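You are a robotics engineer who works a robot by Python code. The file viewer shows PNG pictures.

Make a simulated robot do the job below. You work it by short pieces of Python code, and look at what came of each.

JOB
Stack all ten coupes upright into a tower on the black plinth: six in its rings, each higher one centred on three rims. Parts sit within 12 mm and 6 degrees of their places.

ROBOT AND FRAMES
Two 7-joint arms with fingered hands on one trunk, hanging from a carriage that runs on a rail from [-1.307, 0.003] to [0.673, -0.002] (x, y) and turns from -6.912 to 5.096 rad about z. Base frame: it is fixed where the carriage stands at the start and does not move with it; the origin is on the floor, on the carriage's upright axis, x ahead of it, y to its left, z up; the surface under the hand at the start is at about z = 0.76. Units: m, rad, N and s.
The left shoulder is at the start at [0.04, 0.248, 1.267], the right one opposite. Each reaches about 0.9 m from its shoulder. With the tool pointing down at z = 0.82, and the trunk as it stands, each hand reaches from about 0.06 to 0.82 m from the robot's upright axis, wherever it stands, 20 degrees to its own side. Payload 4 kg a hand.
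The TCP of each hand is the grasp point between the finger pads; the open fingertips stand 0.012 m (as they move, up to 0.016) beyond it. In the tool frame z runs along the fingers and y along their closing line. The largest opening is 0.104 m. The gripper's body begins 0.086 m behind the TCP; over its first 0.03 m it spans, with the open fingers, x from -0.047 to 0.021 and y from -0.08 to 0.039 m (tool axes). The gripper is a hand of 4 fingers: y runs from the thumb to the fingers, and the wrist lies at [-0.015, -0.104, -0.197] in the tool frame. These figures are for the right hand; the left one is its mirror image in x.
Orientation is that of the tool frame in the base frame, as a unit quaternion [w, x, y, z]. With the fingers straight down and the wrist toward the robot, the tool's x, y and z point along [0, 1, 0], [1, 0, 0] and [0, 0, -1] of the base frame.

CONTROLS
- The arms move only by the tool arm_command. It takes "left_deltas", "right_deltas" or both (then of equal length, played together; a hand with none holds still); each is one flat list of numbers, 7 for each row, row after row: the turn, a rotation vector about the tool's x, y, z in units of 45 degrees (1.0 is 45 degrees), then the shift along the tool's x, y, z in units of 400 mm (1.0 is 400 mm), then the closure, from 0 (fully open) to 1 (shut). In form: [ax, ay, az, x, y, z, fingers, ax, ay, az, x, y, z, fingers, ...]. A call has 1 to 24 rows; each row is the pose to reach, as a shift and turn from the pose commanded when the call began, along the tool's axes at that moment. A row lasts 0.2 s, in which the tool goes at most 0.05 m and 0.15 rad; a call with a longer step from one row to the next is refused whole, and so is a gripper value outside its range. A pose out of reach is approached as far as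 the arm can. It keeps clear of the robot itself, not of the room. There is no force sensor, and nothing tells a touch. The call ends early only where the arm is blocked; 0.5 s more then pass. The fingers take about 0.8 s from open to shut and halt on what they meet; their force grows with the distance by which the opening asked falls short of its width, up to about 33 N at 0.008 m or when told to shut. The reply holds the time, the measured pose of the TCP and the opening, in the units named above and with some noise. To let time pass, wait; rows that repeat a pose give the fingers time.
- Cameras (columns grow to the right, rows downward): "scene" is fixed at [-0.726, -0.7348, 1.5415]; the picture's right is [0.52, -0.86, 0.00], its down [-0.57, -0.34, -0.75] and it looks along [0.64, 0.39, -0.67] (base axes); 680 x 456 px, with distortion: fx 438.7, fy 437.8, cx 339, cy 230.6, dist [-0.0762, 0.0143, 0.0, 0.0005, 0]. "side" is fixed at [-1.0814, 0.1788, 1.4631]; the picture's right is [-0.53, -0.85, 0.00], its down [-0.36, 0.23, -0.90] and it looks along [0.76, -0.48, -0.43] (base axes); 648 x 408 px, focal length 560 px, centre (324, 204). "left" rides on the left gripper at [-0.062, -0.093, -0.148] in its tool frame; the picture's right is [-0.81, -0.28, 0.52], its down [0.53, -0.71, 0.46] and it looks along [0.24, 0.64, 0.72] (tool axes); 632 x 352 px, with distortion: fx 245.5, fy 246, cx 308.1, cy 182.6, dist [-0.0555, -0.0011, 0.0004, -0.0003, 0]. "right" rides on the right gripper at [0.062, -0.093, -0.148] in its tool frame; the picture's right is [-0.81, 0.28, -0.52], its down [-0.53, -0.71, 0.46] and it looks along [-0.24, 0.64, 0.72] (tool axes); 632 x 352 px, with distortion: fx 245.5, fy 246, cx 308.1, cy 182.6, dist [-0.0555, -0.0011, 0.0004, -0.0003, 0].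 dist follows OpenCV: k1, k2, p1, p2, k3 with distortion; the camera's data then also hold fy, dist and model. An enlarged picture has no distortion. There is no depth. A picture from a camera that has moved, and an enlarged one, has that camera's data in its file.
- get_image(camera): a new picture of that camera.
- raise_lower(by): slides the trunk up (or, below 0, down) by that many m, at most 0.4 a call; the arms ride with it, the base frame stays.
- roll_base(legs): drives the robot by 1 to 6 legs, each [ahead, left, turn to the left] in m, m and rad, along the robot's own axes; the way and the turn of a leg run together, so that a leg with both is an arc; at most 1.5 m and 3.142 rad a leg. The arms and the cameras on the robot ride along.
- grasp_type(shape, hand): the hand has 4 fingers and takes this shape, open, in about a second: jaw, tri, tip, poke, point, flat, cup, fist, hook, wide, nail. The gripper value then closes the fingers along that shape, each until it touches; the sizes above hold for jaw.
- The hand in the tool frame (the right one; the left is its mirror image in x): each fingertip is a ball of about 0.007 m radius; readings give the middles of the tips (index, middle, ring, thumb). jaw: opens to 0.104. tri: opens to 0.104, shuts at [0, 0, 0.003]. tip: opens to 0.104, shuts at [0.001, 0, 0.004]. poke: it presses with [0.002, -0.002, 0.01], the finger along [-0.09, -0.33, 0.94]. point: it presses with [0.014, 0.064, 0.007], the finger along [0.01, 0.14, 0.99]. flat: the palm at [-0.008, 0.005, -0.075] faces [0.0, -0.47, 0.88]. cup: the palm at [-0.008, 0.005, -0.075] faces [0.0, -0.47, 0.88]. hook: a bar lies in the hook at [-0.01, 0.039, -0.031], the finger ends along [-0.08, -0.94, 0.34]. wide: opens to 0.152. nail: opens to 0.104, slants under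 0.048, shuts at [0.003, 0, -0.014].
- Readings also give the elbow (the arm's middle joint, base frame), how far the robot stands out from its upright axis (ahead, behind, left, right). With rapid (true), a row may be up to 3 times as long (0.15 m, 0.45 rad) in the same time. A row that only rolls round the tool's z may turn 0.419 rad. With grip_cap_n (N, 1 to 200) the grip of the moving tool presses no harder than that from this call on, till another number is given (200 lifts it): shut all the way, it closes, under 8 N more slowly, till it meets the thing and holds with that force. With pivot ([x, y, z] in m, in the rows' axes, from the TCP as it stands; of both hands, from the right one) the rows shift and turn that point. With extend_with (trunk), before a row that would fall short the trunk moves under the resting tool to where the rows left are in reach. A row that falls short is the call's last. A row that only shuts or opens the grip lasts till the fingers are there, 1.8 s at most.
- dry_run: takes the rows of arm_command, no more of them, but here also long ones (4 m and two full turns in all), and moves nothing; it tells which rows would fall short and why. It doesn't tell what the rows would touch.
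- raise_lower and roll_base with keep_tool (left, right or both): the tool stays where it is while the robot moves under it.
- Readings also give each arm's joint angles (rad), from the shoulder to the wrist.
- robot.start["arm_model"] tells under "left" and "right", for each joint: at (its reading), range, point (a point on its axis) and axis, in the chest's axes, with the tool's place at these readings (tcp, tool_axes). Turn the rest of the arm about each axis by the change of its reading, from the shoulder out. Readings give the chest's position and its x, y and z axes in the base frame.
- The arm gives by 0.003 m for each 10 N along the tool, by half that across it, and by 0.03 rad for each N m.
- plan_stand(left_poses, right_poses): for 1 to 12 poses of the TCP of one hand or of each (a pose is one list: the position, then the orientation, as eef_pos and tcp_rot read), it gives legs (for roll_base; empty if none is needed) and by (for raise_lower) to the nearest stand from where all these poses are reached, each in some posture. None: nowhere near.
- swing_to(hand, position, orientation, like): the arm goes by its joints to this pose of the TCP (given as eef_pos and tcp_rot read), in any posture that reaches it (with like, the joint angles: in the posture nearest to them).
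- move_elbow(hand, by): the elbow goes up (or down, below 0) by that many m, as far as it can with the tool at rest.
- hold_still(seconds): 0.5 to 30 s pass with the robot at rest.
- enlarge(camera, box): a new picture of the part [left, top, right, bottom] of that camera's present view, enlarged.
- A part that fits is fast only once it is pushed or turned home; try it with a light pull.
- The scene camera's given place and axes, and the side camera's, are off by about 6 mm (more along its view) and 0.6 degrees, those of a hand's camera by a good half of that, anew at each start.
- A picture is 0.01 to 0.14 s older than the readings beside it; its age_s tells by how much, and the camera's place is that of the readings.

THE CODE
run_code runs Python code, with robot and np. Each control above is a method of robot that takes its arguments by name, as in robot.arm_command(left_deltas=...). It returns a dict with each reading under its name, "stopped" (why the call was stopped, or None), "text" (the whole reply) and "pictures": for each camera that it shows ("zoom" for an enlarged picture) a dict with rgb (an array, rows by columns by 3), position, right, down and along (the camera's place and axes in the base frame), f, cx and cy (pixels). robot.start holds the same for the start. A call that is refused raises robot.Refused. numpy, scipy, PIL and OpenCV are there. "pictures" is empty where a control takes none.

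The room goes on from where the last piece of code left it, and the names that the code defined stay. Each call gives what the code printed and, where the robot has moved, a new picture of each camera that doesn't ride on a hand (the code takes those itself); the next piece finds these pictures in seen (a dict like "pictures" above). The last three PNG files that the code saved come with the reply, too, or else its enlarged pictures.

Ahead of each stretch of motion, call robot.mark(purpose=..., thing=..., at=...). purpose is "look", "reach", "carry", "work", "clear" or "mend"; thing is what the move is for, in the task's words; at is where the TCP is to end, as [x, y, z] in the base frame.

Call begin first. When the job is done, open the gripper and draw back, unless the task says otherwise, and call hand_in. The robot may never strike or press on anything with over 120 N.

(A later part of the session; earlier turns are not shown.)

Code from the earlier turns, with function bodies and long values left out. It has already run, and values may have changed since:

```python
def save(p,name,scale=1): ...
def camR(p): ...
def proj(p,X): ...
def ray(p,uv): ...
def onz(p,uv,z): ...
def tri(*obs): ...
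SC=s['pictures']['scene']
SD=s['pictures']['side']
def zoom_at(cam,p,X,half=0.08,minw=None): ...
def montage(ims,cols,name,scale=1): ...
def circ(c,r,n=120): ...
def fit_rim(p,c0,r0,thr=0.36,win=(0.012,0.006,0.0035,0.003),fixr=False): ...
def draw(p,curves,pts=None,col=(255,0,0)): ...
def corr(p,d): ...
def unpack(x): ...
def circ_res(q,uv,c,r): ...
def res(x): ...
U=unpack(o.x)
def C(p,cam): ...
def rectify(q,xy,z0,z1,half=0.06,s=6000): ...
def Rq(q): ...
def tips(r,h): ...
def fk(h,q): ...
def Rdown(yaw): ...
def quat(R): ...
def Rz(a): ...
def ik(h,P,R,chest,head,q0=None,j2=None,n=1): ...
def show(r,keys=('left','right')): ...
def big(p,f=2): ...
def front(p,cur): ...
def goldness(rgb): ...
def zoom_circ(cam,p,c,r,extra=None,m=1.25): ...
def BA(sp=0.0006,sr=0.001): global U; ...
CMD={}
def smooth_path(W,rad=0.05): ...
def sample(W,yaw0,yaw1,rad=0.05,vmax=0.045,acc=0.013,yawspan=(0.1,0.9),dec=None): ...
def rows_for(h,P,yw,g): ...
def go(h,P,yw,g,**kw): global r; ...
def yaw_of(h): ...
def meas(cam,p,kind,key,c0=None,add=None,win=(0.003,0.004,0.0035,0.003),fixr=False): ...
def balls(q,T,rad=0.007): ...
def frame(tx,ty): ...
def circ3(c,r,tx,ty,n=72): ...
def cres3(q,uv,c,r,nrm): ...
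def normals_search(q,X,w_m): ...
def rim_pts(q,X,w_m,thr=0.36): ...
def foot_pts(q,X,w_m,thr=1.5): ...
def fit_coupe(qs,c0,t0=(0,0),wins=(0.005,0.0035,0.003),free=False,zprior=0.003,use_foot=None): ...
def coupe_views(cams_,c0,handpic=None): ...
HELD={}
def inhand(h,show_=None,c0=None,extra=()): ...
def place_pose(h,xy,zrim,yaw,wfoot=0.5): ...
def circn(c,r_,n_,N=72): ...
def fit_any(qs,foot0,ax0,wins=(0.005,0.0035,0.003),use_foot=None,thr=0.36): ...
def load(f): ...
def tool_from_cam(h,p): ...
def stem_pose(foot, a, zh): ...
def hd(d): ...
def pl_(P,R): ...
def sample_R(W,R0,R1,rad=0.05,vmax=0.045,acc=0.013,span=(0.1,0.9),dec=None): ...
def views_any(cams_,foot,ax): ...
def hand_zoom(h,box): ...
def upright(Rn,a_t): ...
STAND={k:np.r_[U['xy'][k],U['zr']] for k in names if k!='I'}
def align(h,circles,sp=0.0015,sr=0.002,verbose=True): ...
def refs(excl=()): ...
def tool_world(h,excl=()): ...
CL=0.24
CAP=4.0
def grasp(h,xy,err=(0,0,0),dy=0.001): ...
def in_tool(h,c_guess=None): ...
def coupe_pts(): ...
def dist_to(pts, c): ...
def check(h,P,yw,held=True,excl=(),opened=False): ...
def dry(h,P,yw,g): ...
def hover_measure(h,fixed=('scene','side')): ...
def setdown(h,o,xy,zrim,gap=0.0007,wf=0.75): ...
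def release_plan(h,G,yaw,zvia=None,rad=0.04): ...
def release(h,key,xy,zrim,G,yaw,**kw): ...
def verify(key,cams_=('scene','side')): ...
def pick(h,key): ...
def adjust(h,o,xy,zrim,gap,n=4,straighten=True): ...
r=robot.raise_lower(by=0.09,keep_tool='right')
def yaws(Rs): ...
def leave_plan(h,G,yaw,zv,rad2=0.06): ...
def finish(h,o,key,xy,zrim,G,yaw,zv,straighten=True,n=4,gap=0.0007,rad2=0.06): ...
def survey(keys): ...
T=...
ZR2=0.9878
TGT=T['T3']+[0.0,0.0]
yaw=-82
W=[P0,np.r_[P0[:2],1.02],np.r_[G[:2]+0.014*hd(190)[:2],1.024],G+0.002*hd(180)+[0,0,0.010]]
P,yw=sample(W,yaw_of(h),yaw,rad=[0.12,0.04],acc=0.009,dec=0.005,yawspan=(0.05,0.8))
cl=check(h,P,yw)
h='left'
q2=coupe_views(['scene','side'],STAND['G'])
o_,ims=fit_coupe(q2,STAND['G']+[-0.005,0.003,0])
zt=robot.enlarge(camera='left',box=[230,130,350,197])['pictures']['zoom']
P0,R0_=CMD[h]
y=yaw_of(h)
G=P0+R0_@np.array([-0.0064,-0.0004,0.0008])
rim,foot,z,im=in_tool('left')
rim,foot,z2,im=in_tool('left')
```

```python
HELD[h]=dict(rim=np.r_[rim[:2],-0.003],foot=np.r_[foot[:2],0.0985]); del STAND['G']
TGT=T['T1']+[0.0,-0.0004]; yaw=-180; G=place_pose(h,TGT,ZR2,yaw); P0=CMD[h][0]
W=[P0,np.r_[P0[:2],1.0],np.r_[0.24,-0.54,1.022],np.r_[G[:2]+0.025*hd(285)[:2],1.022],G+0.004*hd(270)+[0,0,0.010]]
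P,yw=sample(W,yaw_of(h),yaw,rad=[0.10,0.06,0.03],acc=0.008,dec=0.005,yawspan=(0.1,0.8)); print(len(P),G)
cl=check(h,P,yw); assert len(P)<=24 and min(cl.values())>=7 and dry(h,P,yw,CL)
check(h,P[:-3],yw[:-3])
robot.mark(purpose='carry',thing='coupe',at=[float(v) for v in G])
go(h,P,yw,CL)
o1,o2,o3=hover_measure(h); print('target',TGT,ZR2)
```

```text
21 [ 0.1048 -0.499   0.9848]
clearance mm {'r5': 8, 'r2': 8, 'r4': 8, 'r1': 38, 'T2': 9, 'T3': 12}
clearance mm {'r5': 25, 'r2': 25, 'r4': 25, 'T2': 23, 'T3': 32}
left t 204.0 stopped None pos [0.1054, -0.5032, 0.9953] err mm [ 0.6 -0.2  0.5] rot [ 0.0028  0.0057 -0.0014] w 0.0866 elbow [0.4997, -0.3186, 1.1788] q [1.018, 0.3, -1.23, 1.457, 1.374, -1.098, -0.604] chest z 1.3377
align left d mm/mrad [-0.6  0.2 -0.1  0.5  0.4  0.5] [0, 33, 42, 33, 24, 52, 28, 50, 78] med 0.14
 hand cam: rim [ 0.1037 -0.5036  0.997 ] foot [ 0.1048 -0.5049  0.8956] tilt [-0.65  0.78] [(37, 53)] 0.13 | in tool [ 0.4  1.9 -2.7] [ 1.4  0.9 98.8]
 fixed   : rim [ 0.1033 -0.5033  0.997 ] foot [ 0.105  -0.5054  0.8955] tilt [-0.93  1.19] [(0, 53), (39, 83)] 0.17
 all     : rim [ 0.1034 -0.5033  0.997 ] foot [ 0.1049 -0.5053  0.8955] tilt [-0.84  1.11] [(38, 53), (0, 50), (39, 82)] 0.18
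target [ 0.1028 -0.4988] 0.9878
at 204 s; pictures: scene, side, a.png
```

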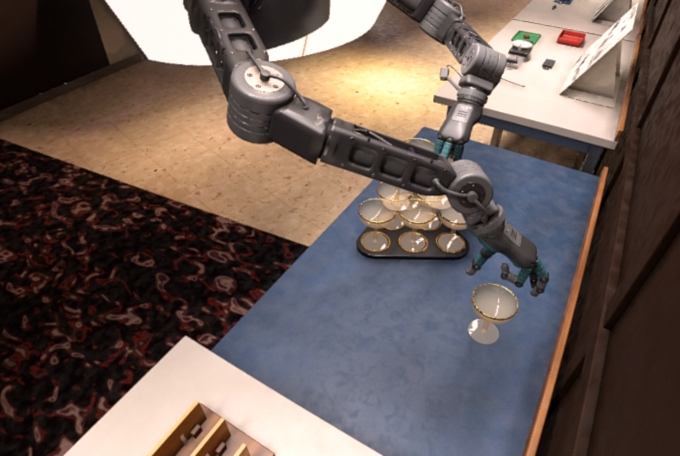

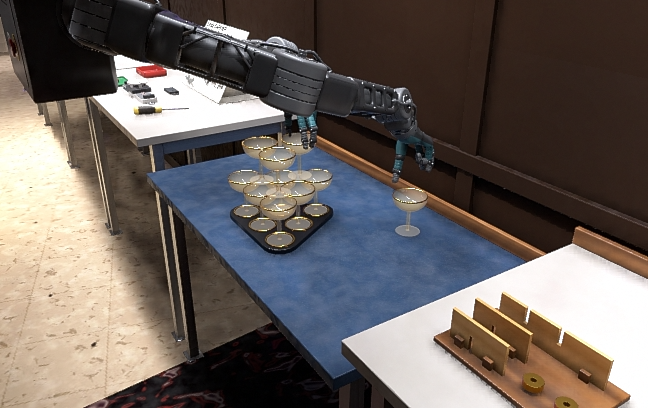

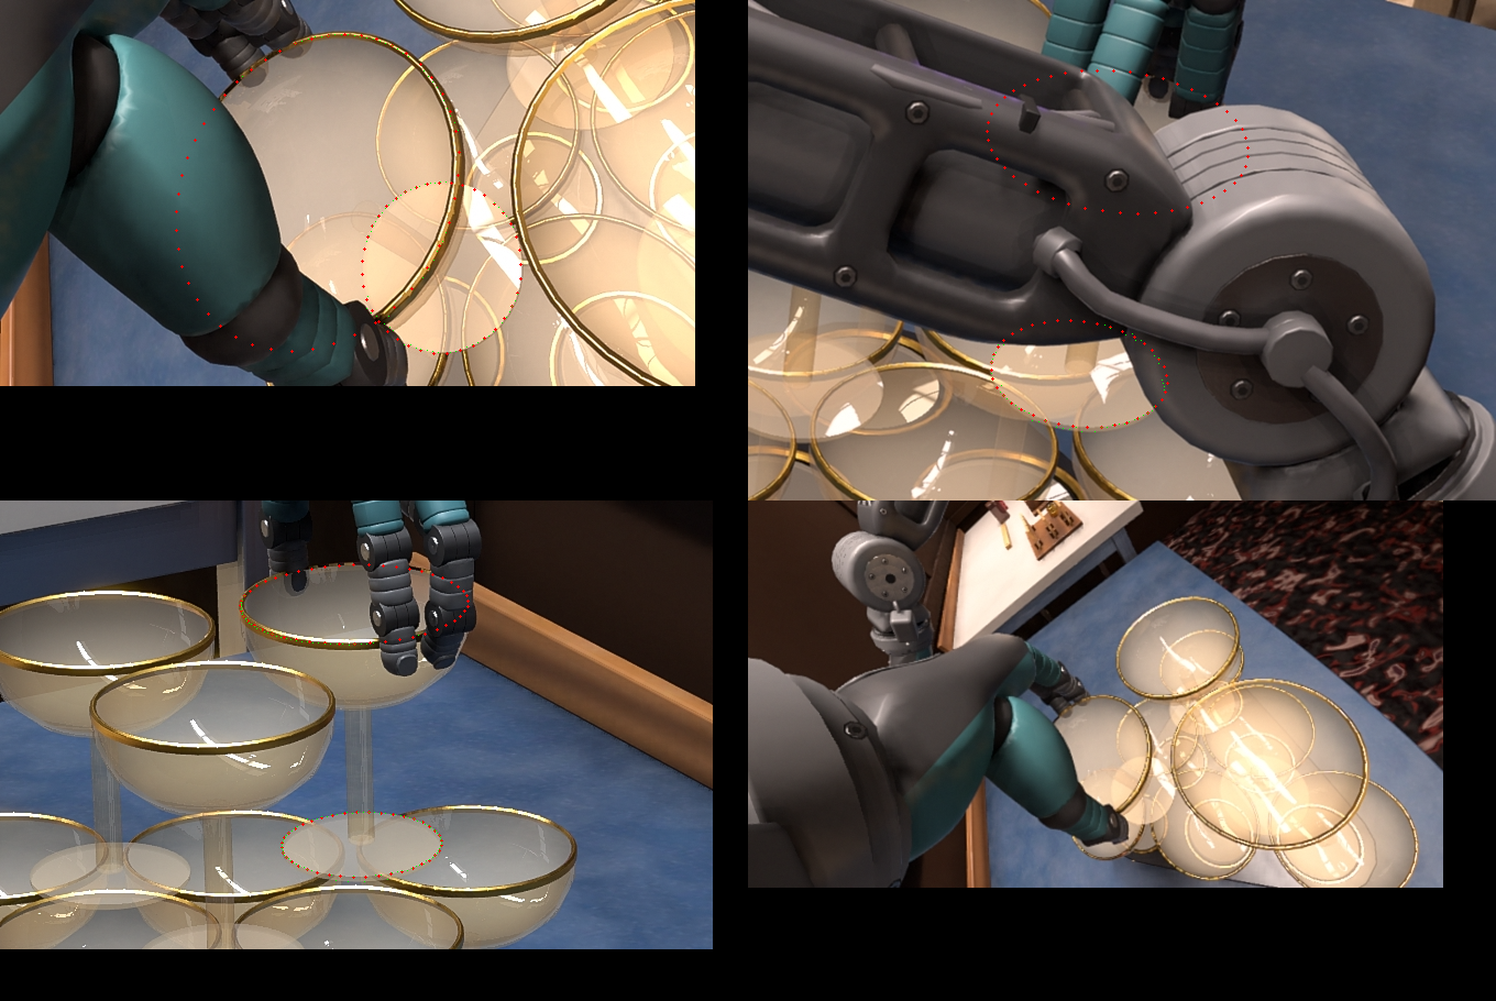

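```python
finish(h,o3,'T1',TGT,ZR2,np.array([0.42,-0.48,1.06]),-150,1.06,gap=0.001,rad2=0.03) if False else None
STAND['T1']=np.r_[TGT,ZR2]
def retreat_plan(h,G,yaw,zv):
    P0,R0_=CMD[h]; W=[P0,np.r_[P0[:2],zv],G]; L=sum(np.linalg.norm(np.diff(W,axis=0),axis=1))
    P,Rs=sample_R(W,R0_,Rdown(yaw),rad=[0.04],acc=0.012,dec=0.01,span=(0.08/L,0.95))
    return np.vstack([P0,P]),[R0_]+Rs
Gr=np.array([0.42,-0.49,1.065])
P,Rs=retreat_plan(h,Gr,-150,1.06); check(h,P[1:],yaws(Rs[1:]),held=False,opened=True,excl=['T1']); assert dry(h,P,Rs,0)
adjust(h,o3,TGT,ZR2,0.001)
P,Rs=retreat_plan(h,Gr,-150,1.06)
robot.mark(purpose='clear',thing='coupe',at=[float(v) for v in Gr])
go(h,P,Rs,0)
d,p=align('left',[(STAND[k],U['rr']) for k in('T2','T3','r0','r2','r5','r1')])
ims=[]
for k in ('T1','T2','T3'):
    qh=corr(zoom_circ('left',p,STAND[k],0.047,circ(STAND[k]-[0,0,0.104],0.034,12),m=1.12),U['cam']['left']+d)
    o_,im=fit_coupe([qh]+coupe_views(['side'],STAND[k]),STAND[k],zprior=0.002); print(k,o_['rim'],o_['foot'],o_['tilt'].round(2),o_['n'],round(o_['med'],2),((o_['rim']-STAND[k])*1000).round(1))
    if k=='T1': ims=im; oT1=o_
montage(ims+[p],2,'a.png',1.1)
```

```text
clearance mm {'T2': 34, 'T3': 26}
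move mm [-0.6  4.6 -8.2] turn deg 1.39
left t 205.0 stopped None pos [0.1034, -0.4984, 0.9854] err mm [-0.8  0.1 -1.2] rot [0.002  0.0037 0.    ] w 0.0866 elbow [0.4987, -0.3151, 1.1753] q [0.998, 0.298, -1.227, 1.447, 1.388, -1.089, -0.618] chest z 1.3377
left t 209.0 stopped None pos [0.4198, -0.4898, 1.0644] err mm [-0.2  0.2 -0.6] rot [-0.0017  0.001   0.0028] w 0.0999 elbow [0.7183, -0.1624, 1.2511] q [0.855, 1.18, -0.951, 1.963, 1.567, -1.012, -0.428] chest z 1.3371
align left d mm/mrad [-0.3 -1.1  0.1  1.  -0.5  2. ] [44, 53, 61, 53, 64, 51] med 0.22
T1 [ 0.1029 -0.4992  0.9879] [ 0.1031 -0.4993  0.8864] [-0.12  0.06] [(104, 76), (82, 70)] 0.21 [ 0.1 -0.4  0.1]
T2 [ 0.1509 -0.4168  0.9879] [ 0.1517 -0.4169  0.8864] [-0.4   0.06] [(61, 73), (93, 67)] 0.2 [-0.2  0.   0.1]
T3 [ 0.0554 -0.4153  0.9878] [ 0.0558 -0.4154  0.8863] [-0.17  0.06] [(83, 60), (72, 71)] 0.19 [ 0.1  0.  -0. ]
at 209 s; pictures: scene, side, a.png
```

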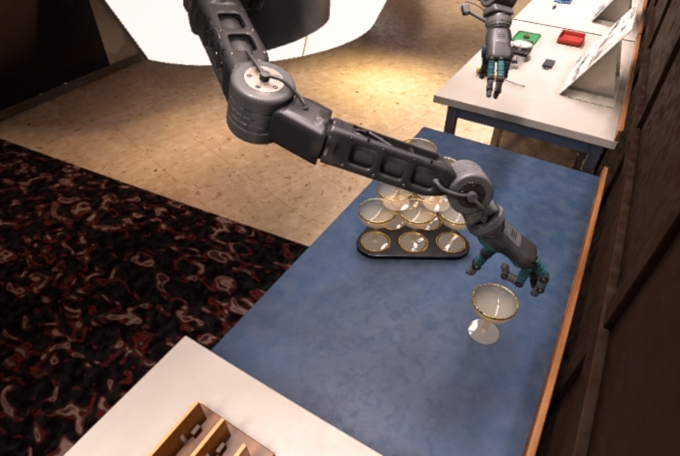

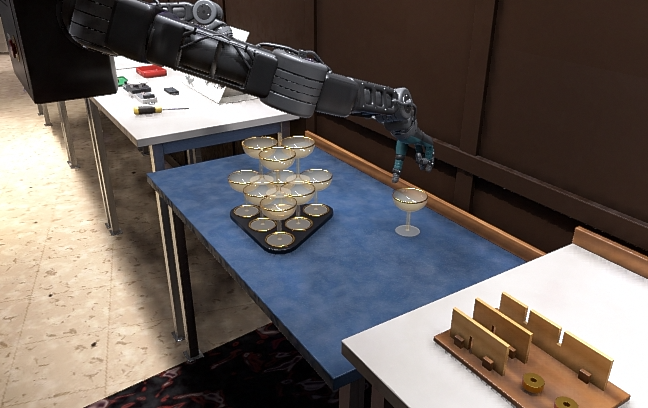

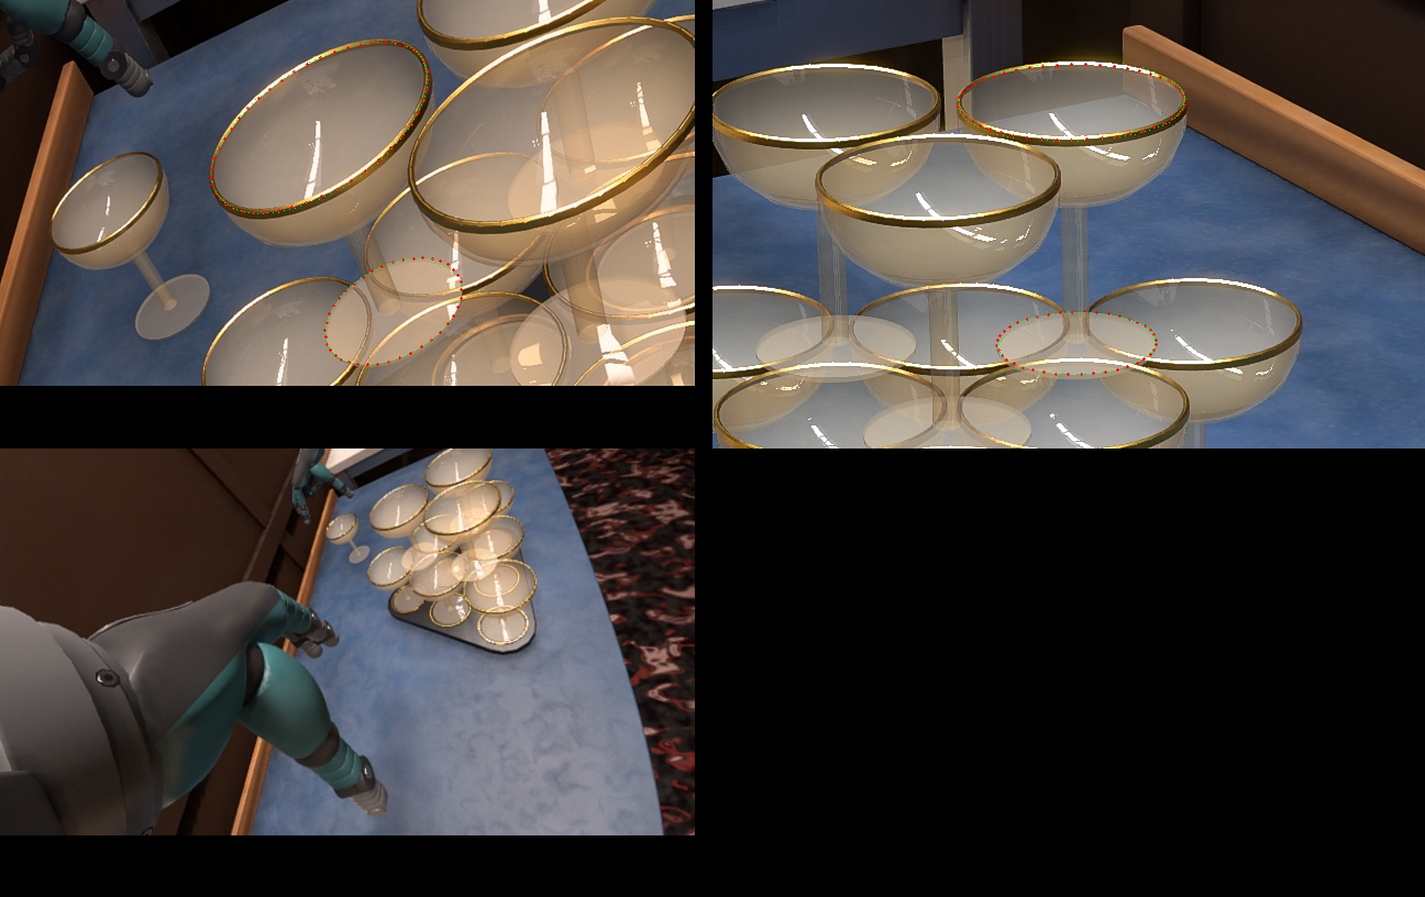

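```python
STAND['T1'][:2]=oT1['rim'][:2]; STAND['T2'][:2]=[0.151,-0.4168]
ZR3=ZR2+0.1047; TGT=np.mean([STAND[k][:2] for k in('T1','T2','T3')],0)
h='right'; z=pick(h,'E')
yaw=-55; G=place_pose(h,TGT,ZR3,yaw); P0=CMD[h][0]
W=[P0,np.r_[P0[:2],1.125],np.r_[G[:2],1.13],G+[0,0,0.010]]
P,yw=sample(W,yaw_of(h),yaw,rad=[0.13,0.04],acc=0.008,dec=0.005,yawspan=(0.1,0.8)); print(len(P),G)
cl=check(h,P,yw); assert len(P)<=24 and min(cl.values())>=7 and dry(h,P,yw,CL)
cl=check(h,P[:-3],yw[:-3]); assert min(cl.values())>=20
robot.mark(purpose='carry',thing='coupe',at=[float(v) for v in G])
go(h,P,yw,CL)
o1,o2,o3=hover_measure(h); print('target',TGT,ZR3)
```

```text
TCP error mm: camera [1.1 0.2 0.2] reading [ 0.7 -1.5  0.3] [(81, 85)] 0.06
right t 211.5 stopped None pos [-0.1034, -0.7098, 0.866] err mm [ 0.9 -0.6  1.3] rot [ 0.0002 -0.002   0.0003] w 0.0852 elbow [-0.2224, -0.2968, 1.2074] q [1.084, 0.593, -1.494, 0.923, 1.138, -0.548, 0.34] chest z 1.3371
[[0.0089, 0.0501, 0.0051], [-0.0087, 0.05, 0.0041], [-0.0253, -0.0067, -0.0603], [0.0012, -0.049, 0.0037]]
right in tool mm: rim [-1.39  1.05 -2.73] foot [-0.67  2.38 98.76] [(54, 84)] 0.08
20 [ 0.1029 -0.4418  1.0898]
clearance mm {'T2': 8, 'T3': 8, 'T1': 8}
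clearance mm {'T2': 30, 'T3': 30, 'T1': 30}
right t 215.8 stopped None pos [0.1036, -0.4413, 1.1005] err mm [0.7 0.5 0.7] rot [0.0051 0.0037 0.0034] w 0.0855 elbow [-0.306, -0.2614, 1.2904] q [1.354, 0.915, -1.468, 2.274, 0.963, -1.143, 0.843] chest z 1.3368
align right d mm/mrad [ 1.1  2.9 -0.   1.2  0.5  1.1] [1, 9, 5, 33, 47, 56, 33, 16] med 0.12
 hand cam: rim [ 0.1022 -0.444   1.102 ] foot [ 0.1051 -0.4439  1.0006] tilt [-1.62 -0.03] [(35, 47)] 0.13 | in tool [-1.5  0.9 -2.4] [ 0.6  2.6 99.1]
 fixed   : rim [ 0.1018 -0.4438  1.1019] foot [ 0.1055 -0.4442  1.0005] tilt [-2.09  0.21] [(7, 63), (79, 70)] 0.14
 all     : rim [ 0.1019 -0.4438  1.1019] foot [ 0.1054 -0.4441  1.0004] tilt [-1.95  0.19] [(37, 43), (7, 62), (77, 70)] 0.17
target [ 0.1031 -0.4438] 1.0925
at 216 s; pictures: scene, side, a.png
```

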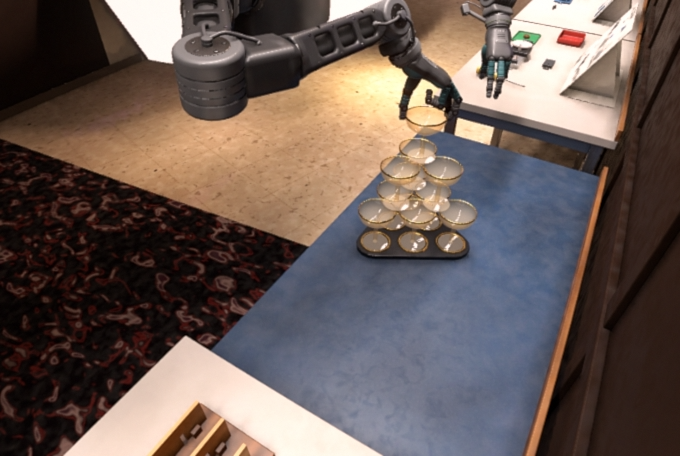

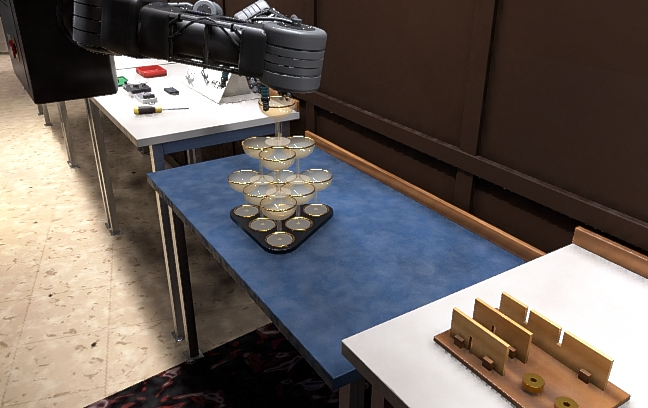

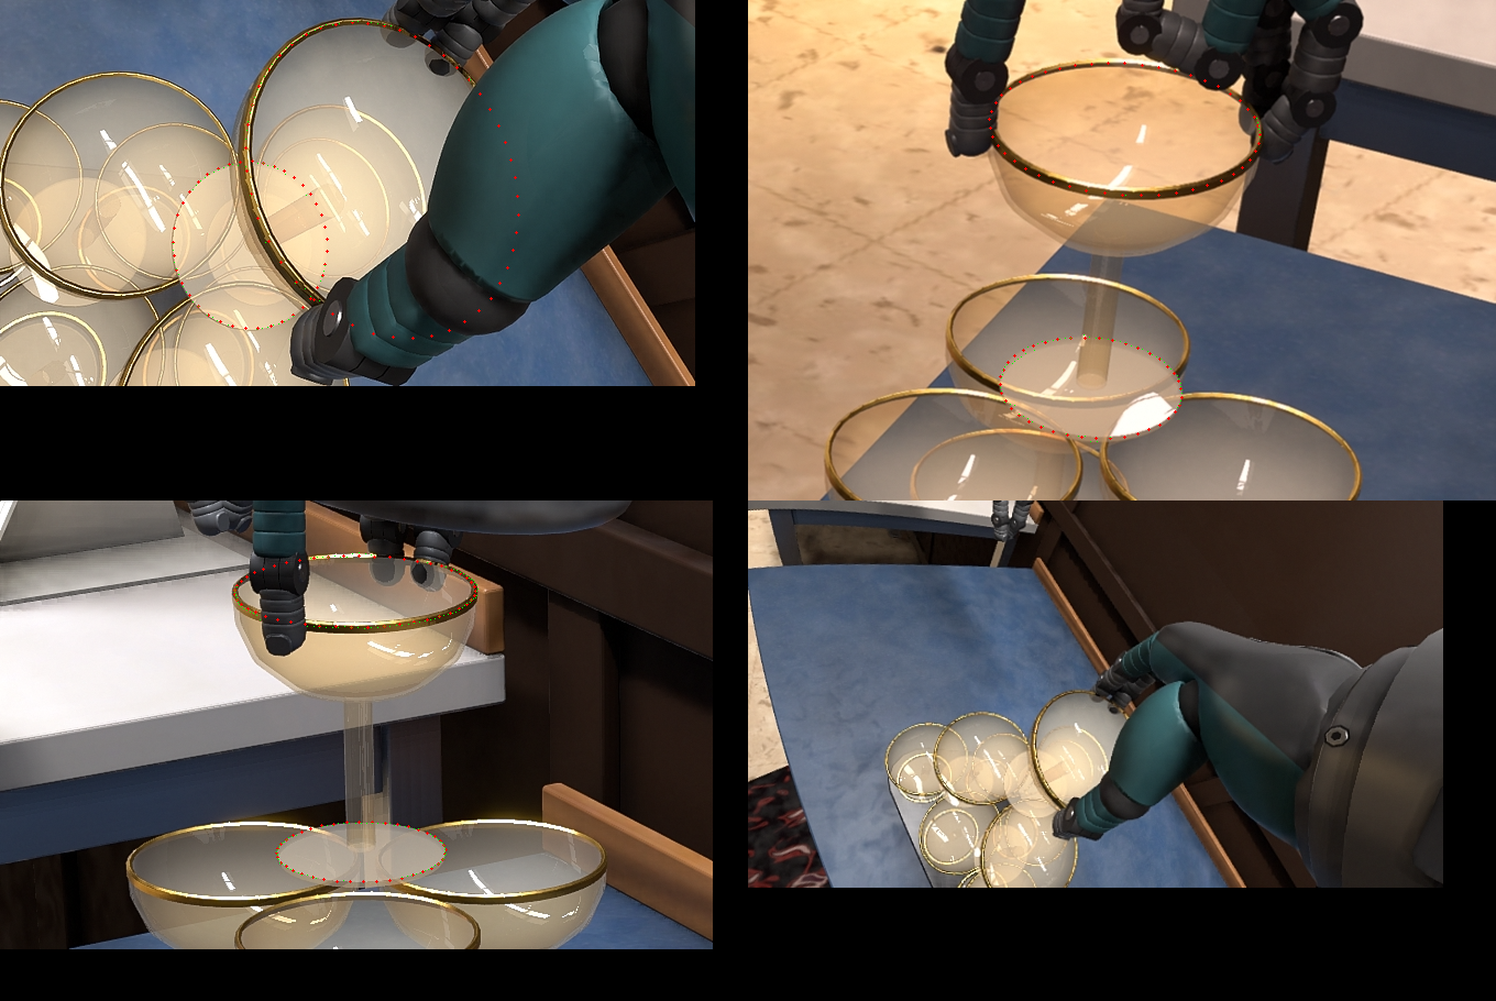

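```python
STAND['top']=np.r_[TGT,ZR3]
Gr=np.array([-0.2,-0.48,1.165])
P,Rs=retreat_plan(h,Gr,-65,1.165); check(h,P[1:],yaws(Rs[1:]),held=False,opened=True,excl=['top']); assert dry(h,P,Rs,0)
adjust(h,o3,TGT,ZR3,0.001)
P,Rs=retreat_plan(h,Gr,-65,1.165)
robot.mark(purpose='clear',thing='coupe',at=[float(v) for v in Gr])
go(h,P,Rs,0)
dl,pl=align('left',[(STAND[k],U['rr']) for k in('T1','T2','r0','r2','r5','r1')])
dr,pr=align('right',[(STAND[k],U['rr']) for k in('T1','T3','r3','r4','r5','r1')])
FIN={}
for k in ('r0','r1','r2','r3','r4','r5','T1','T2','T3','top'):
    qs=coupe_views(['scene','side'],STAND[k])
    qs.append(corr(zoom_circ('right',pr,STAND[k],0.047,circ(STAND[k]-[0,0,0.104],0.034,12),m=1.12),U['cam']['right']+dr))
    o_,im=fit_coupe(qs,STAND[k],zprior=0.002); FIN[k]=o_
    print(k,o_['rim'],'tilt',o_['tilt'].round(2),o_['n'],round(o_['med'],2))
for k in range(6): print('ring',k,'off mm',(np.linalg.norm(FIN['r%d'%k]['rim'][:2]-U['ring'][k])*1000).round(1))
for k,b in (('T1',('r5','r2','r4')),('T2',('r0','r1','r2')),('T3',('r1','r3','r4')),('top',('T1','T2','T3'))):
    print(k,'off its rims, mm',(np.linalg.norm(FIN[k]['foot'][:2]-np.mean([FIN[j]['rim'][:2] for j in b],0))*1000).round(1))
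X=np.array([0.103,-0.444,0.93])
montage([zoom_at('scene',SC,X,0.21),zoom_at('side',SD,X,0.21),pr,pl],2,'a.png',1.15)
```

```text
clearance mm {}
move mm [ 1.   0.  -8.4] turn deg 1.96
right t 216.9 stopped None pos [0.105, -0.4421, 1.0913] err mm [ 1.  -0.4 -0.1] rot [-0.0029  0.0048  0.0034] w 0.0855 elbow [-0.2973, -0.2641, 1.29] q [1.349, 0.894, -1.482, 2.267, 0.939, -1.168, 0.848] chest z 1.3368
right t 221.0 stopped None pos [-0.1985, -0.4789, 1.1652] err mm [1.5 1.1 0.2] rot [ 0.0009 -0.0039  0.0007] w 0.1023 elbow [-0.3932, -0.0658, 1.3458] q [1.34, 1.595, -1.285, 2.075, 1.564, -0.974, 0.058] chest z 1.3413
align left d mm/mrad [-0.7 -1.7  0.5  0.1 -1.4  1.2] [70, 44, 64, 58, 65, 50] med 0.19
align right d mm/mrad [-0.4  1.2  1.3 -0.4  1.   0.1] [73, 61, 58, 46, 50, 46] med 0.18
r0 [ 0.1975 -0.3888  0.8834] tilt [-0.17  0.16] [(14, 46), (67, 10), (36, 50)] 0.19
r1 [ 0.1021 -0.3894  0.8832] tilt [-0.09  0.03] [(49, 49), (54, 7), (57, 34)] 0.2
r2 [ 0.1492 -0.4709  0.8832] tilt [-0.12  0.14] [(68, 43), (39, 63), (15, 50)] 0.24
r3 [ 0.008  -0.3889  0.8831] tilt [-0.1   0.01] [(81, 14), (84, 13), (83, 51)] 0.19
r4 [ 0.0558 -0.47    0.8833] tilt [0.03 0.16] [(48, 26), (56, 21), (60, 60)] 0.17
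r5 [ 0.1033 -0.5536  0.8832] tilt [-0.09  0.1 ] [(89, 19), (51, 8), (68, 64)] 0.19
T1 [ 0.1027 -0.499   0.988 ] tilt [-0.25  0.08] [(95, 65), (65, 70), (81, 75)] 0.19
T2 [ 0.1512 -0.4166  0.988 ] tilt [-0.18  0.12] [(40, 50), (70, 69), (82, 55)] 0.21
T3 [ 0.0555 -0.4153  0.9878] tilt [-0.14  0.04] [(47, 60), (75, 69), (79, 59)] 0.19
top [ 0.1034 -0.4429  1.0925] tilt [-0.28  0.05] [(14, 54), (79, 67), (104, 65)] 0.16
ring 0 off mm 1.4
ring 1 off mm 1.4
ring 2 off mm 1.6
ring 3 off mm 1.2
ring 4 off mm 1.7
ring 5 off mm 0.2
T1 off its rims, mm 1.0
T2 off its rims, mm 2.0
T3 off its rims, mm 0.8
top off its rims, mm 1.0
at 221 s; pictures: scene, side, a.png
```

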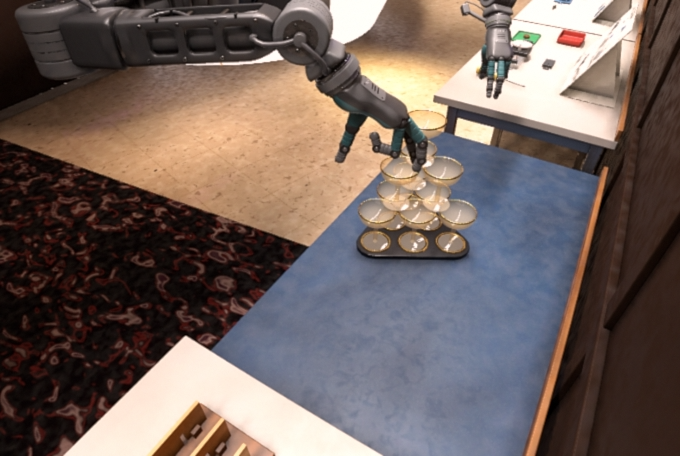

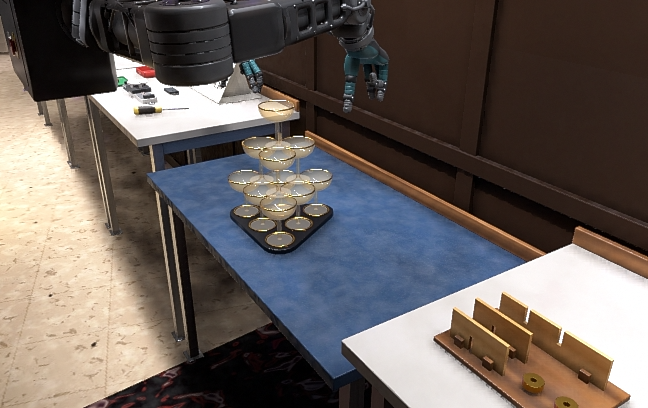

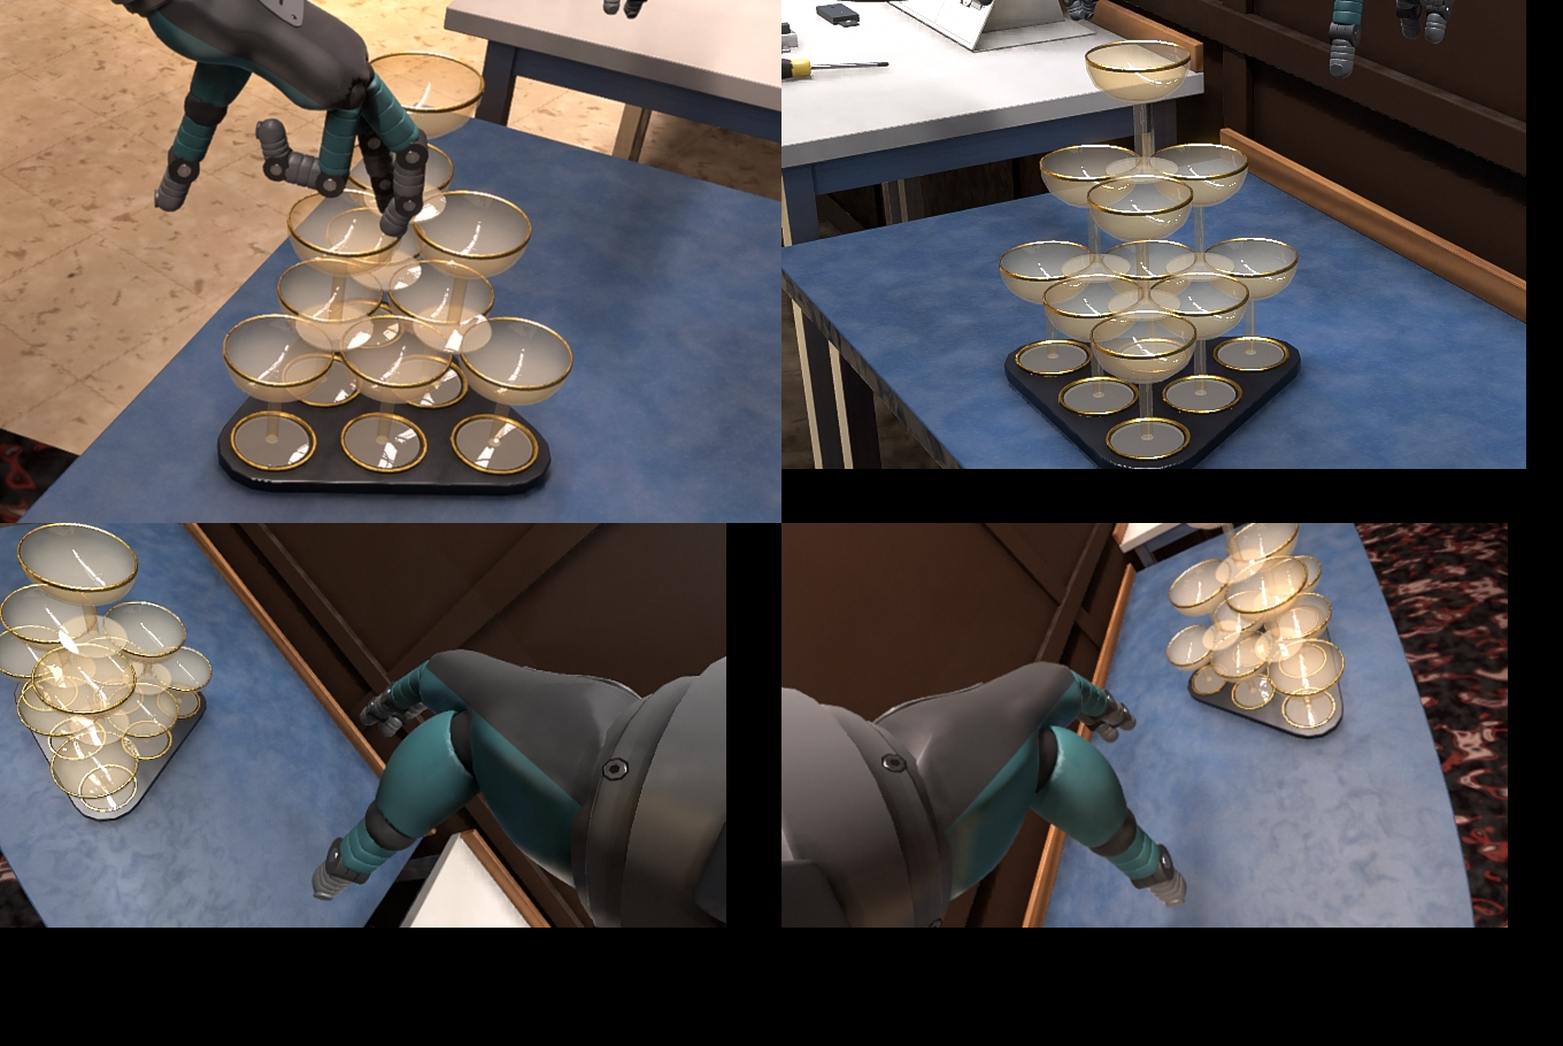

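Request:
hand_in()

```text
Handed in.
```

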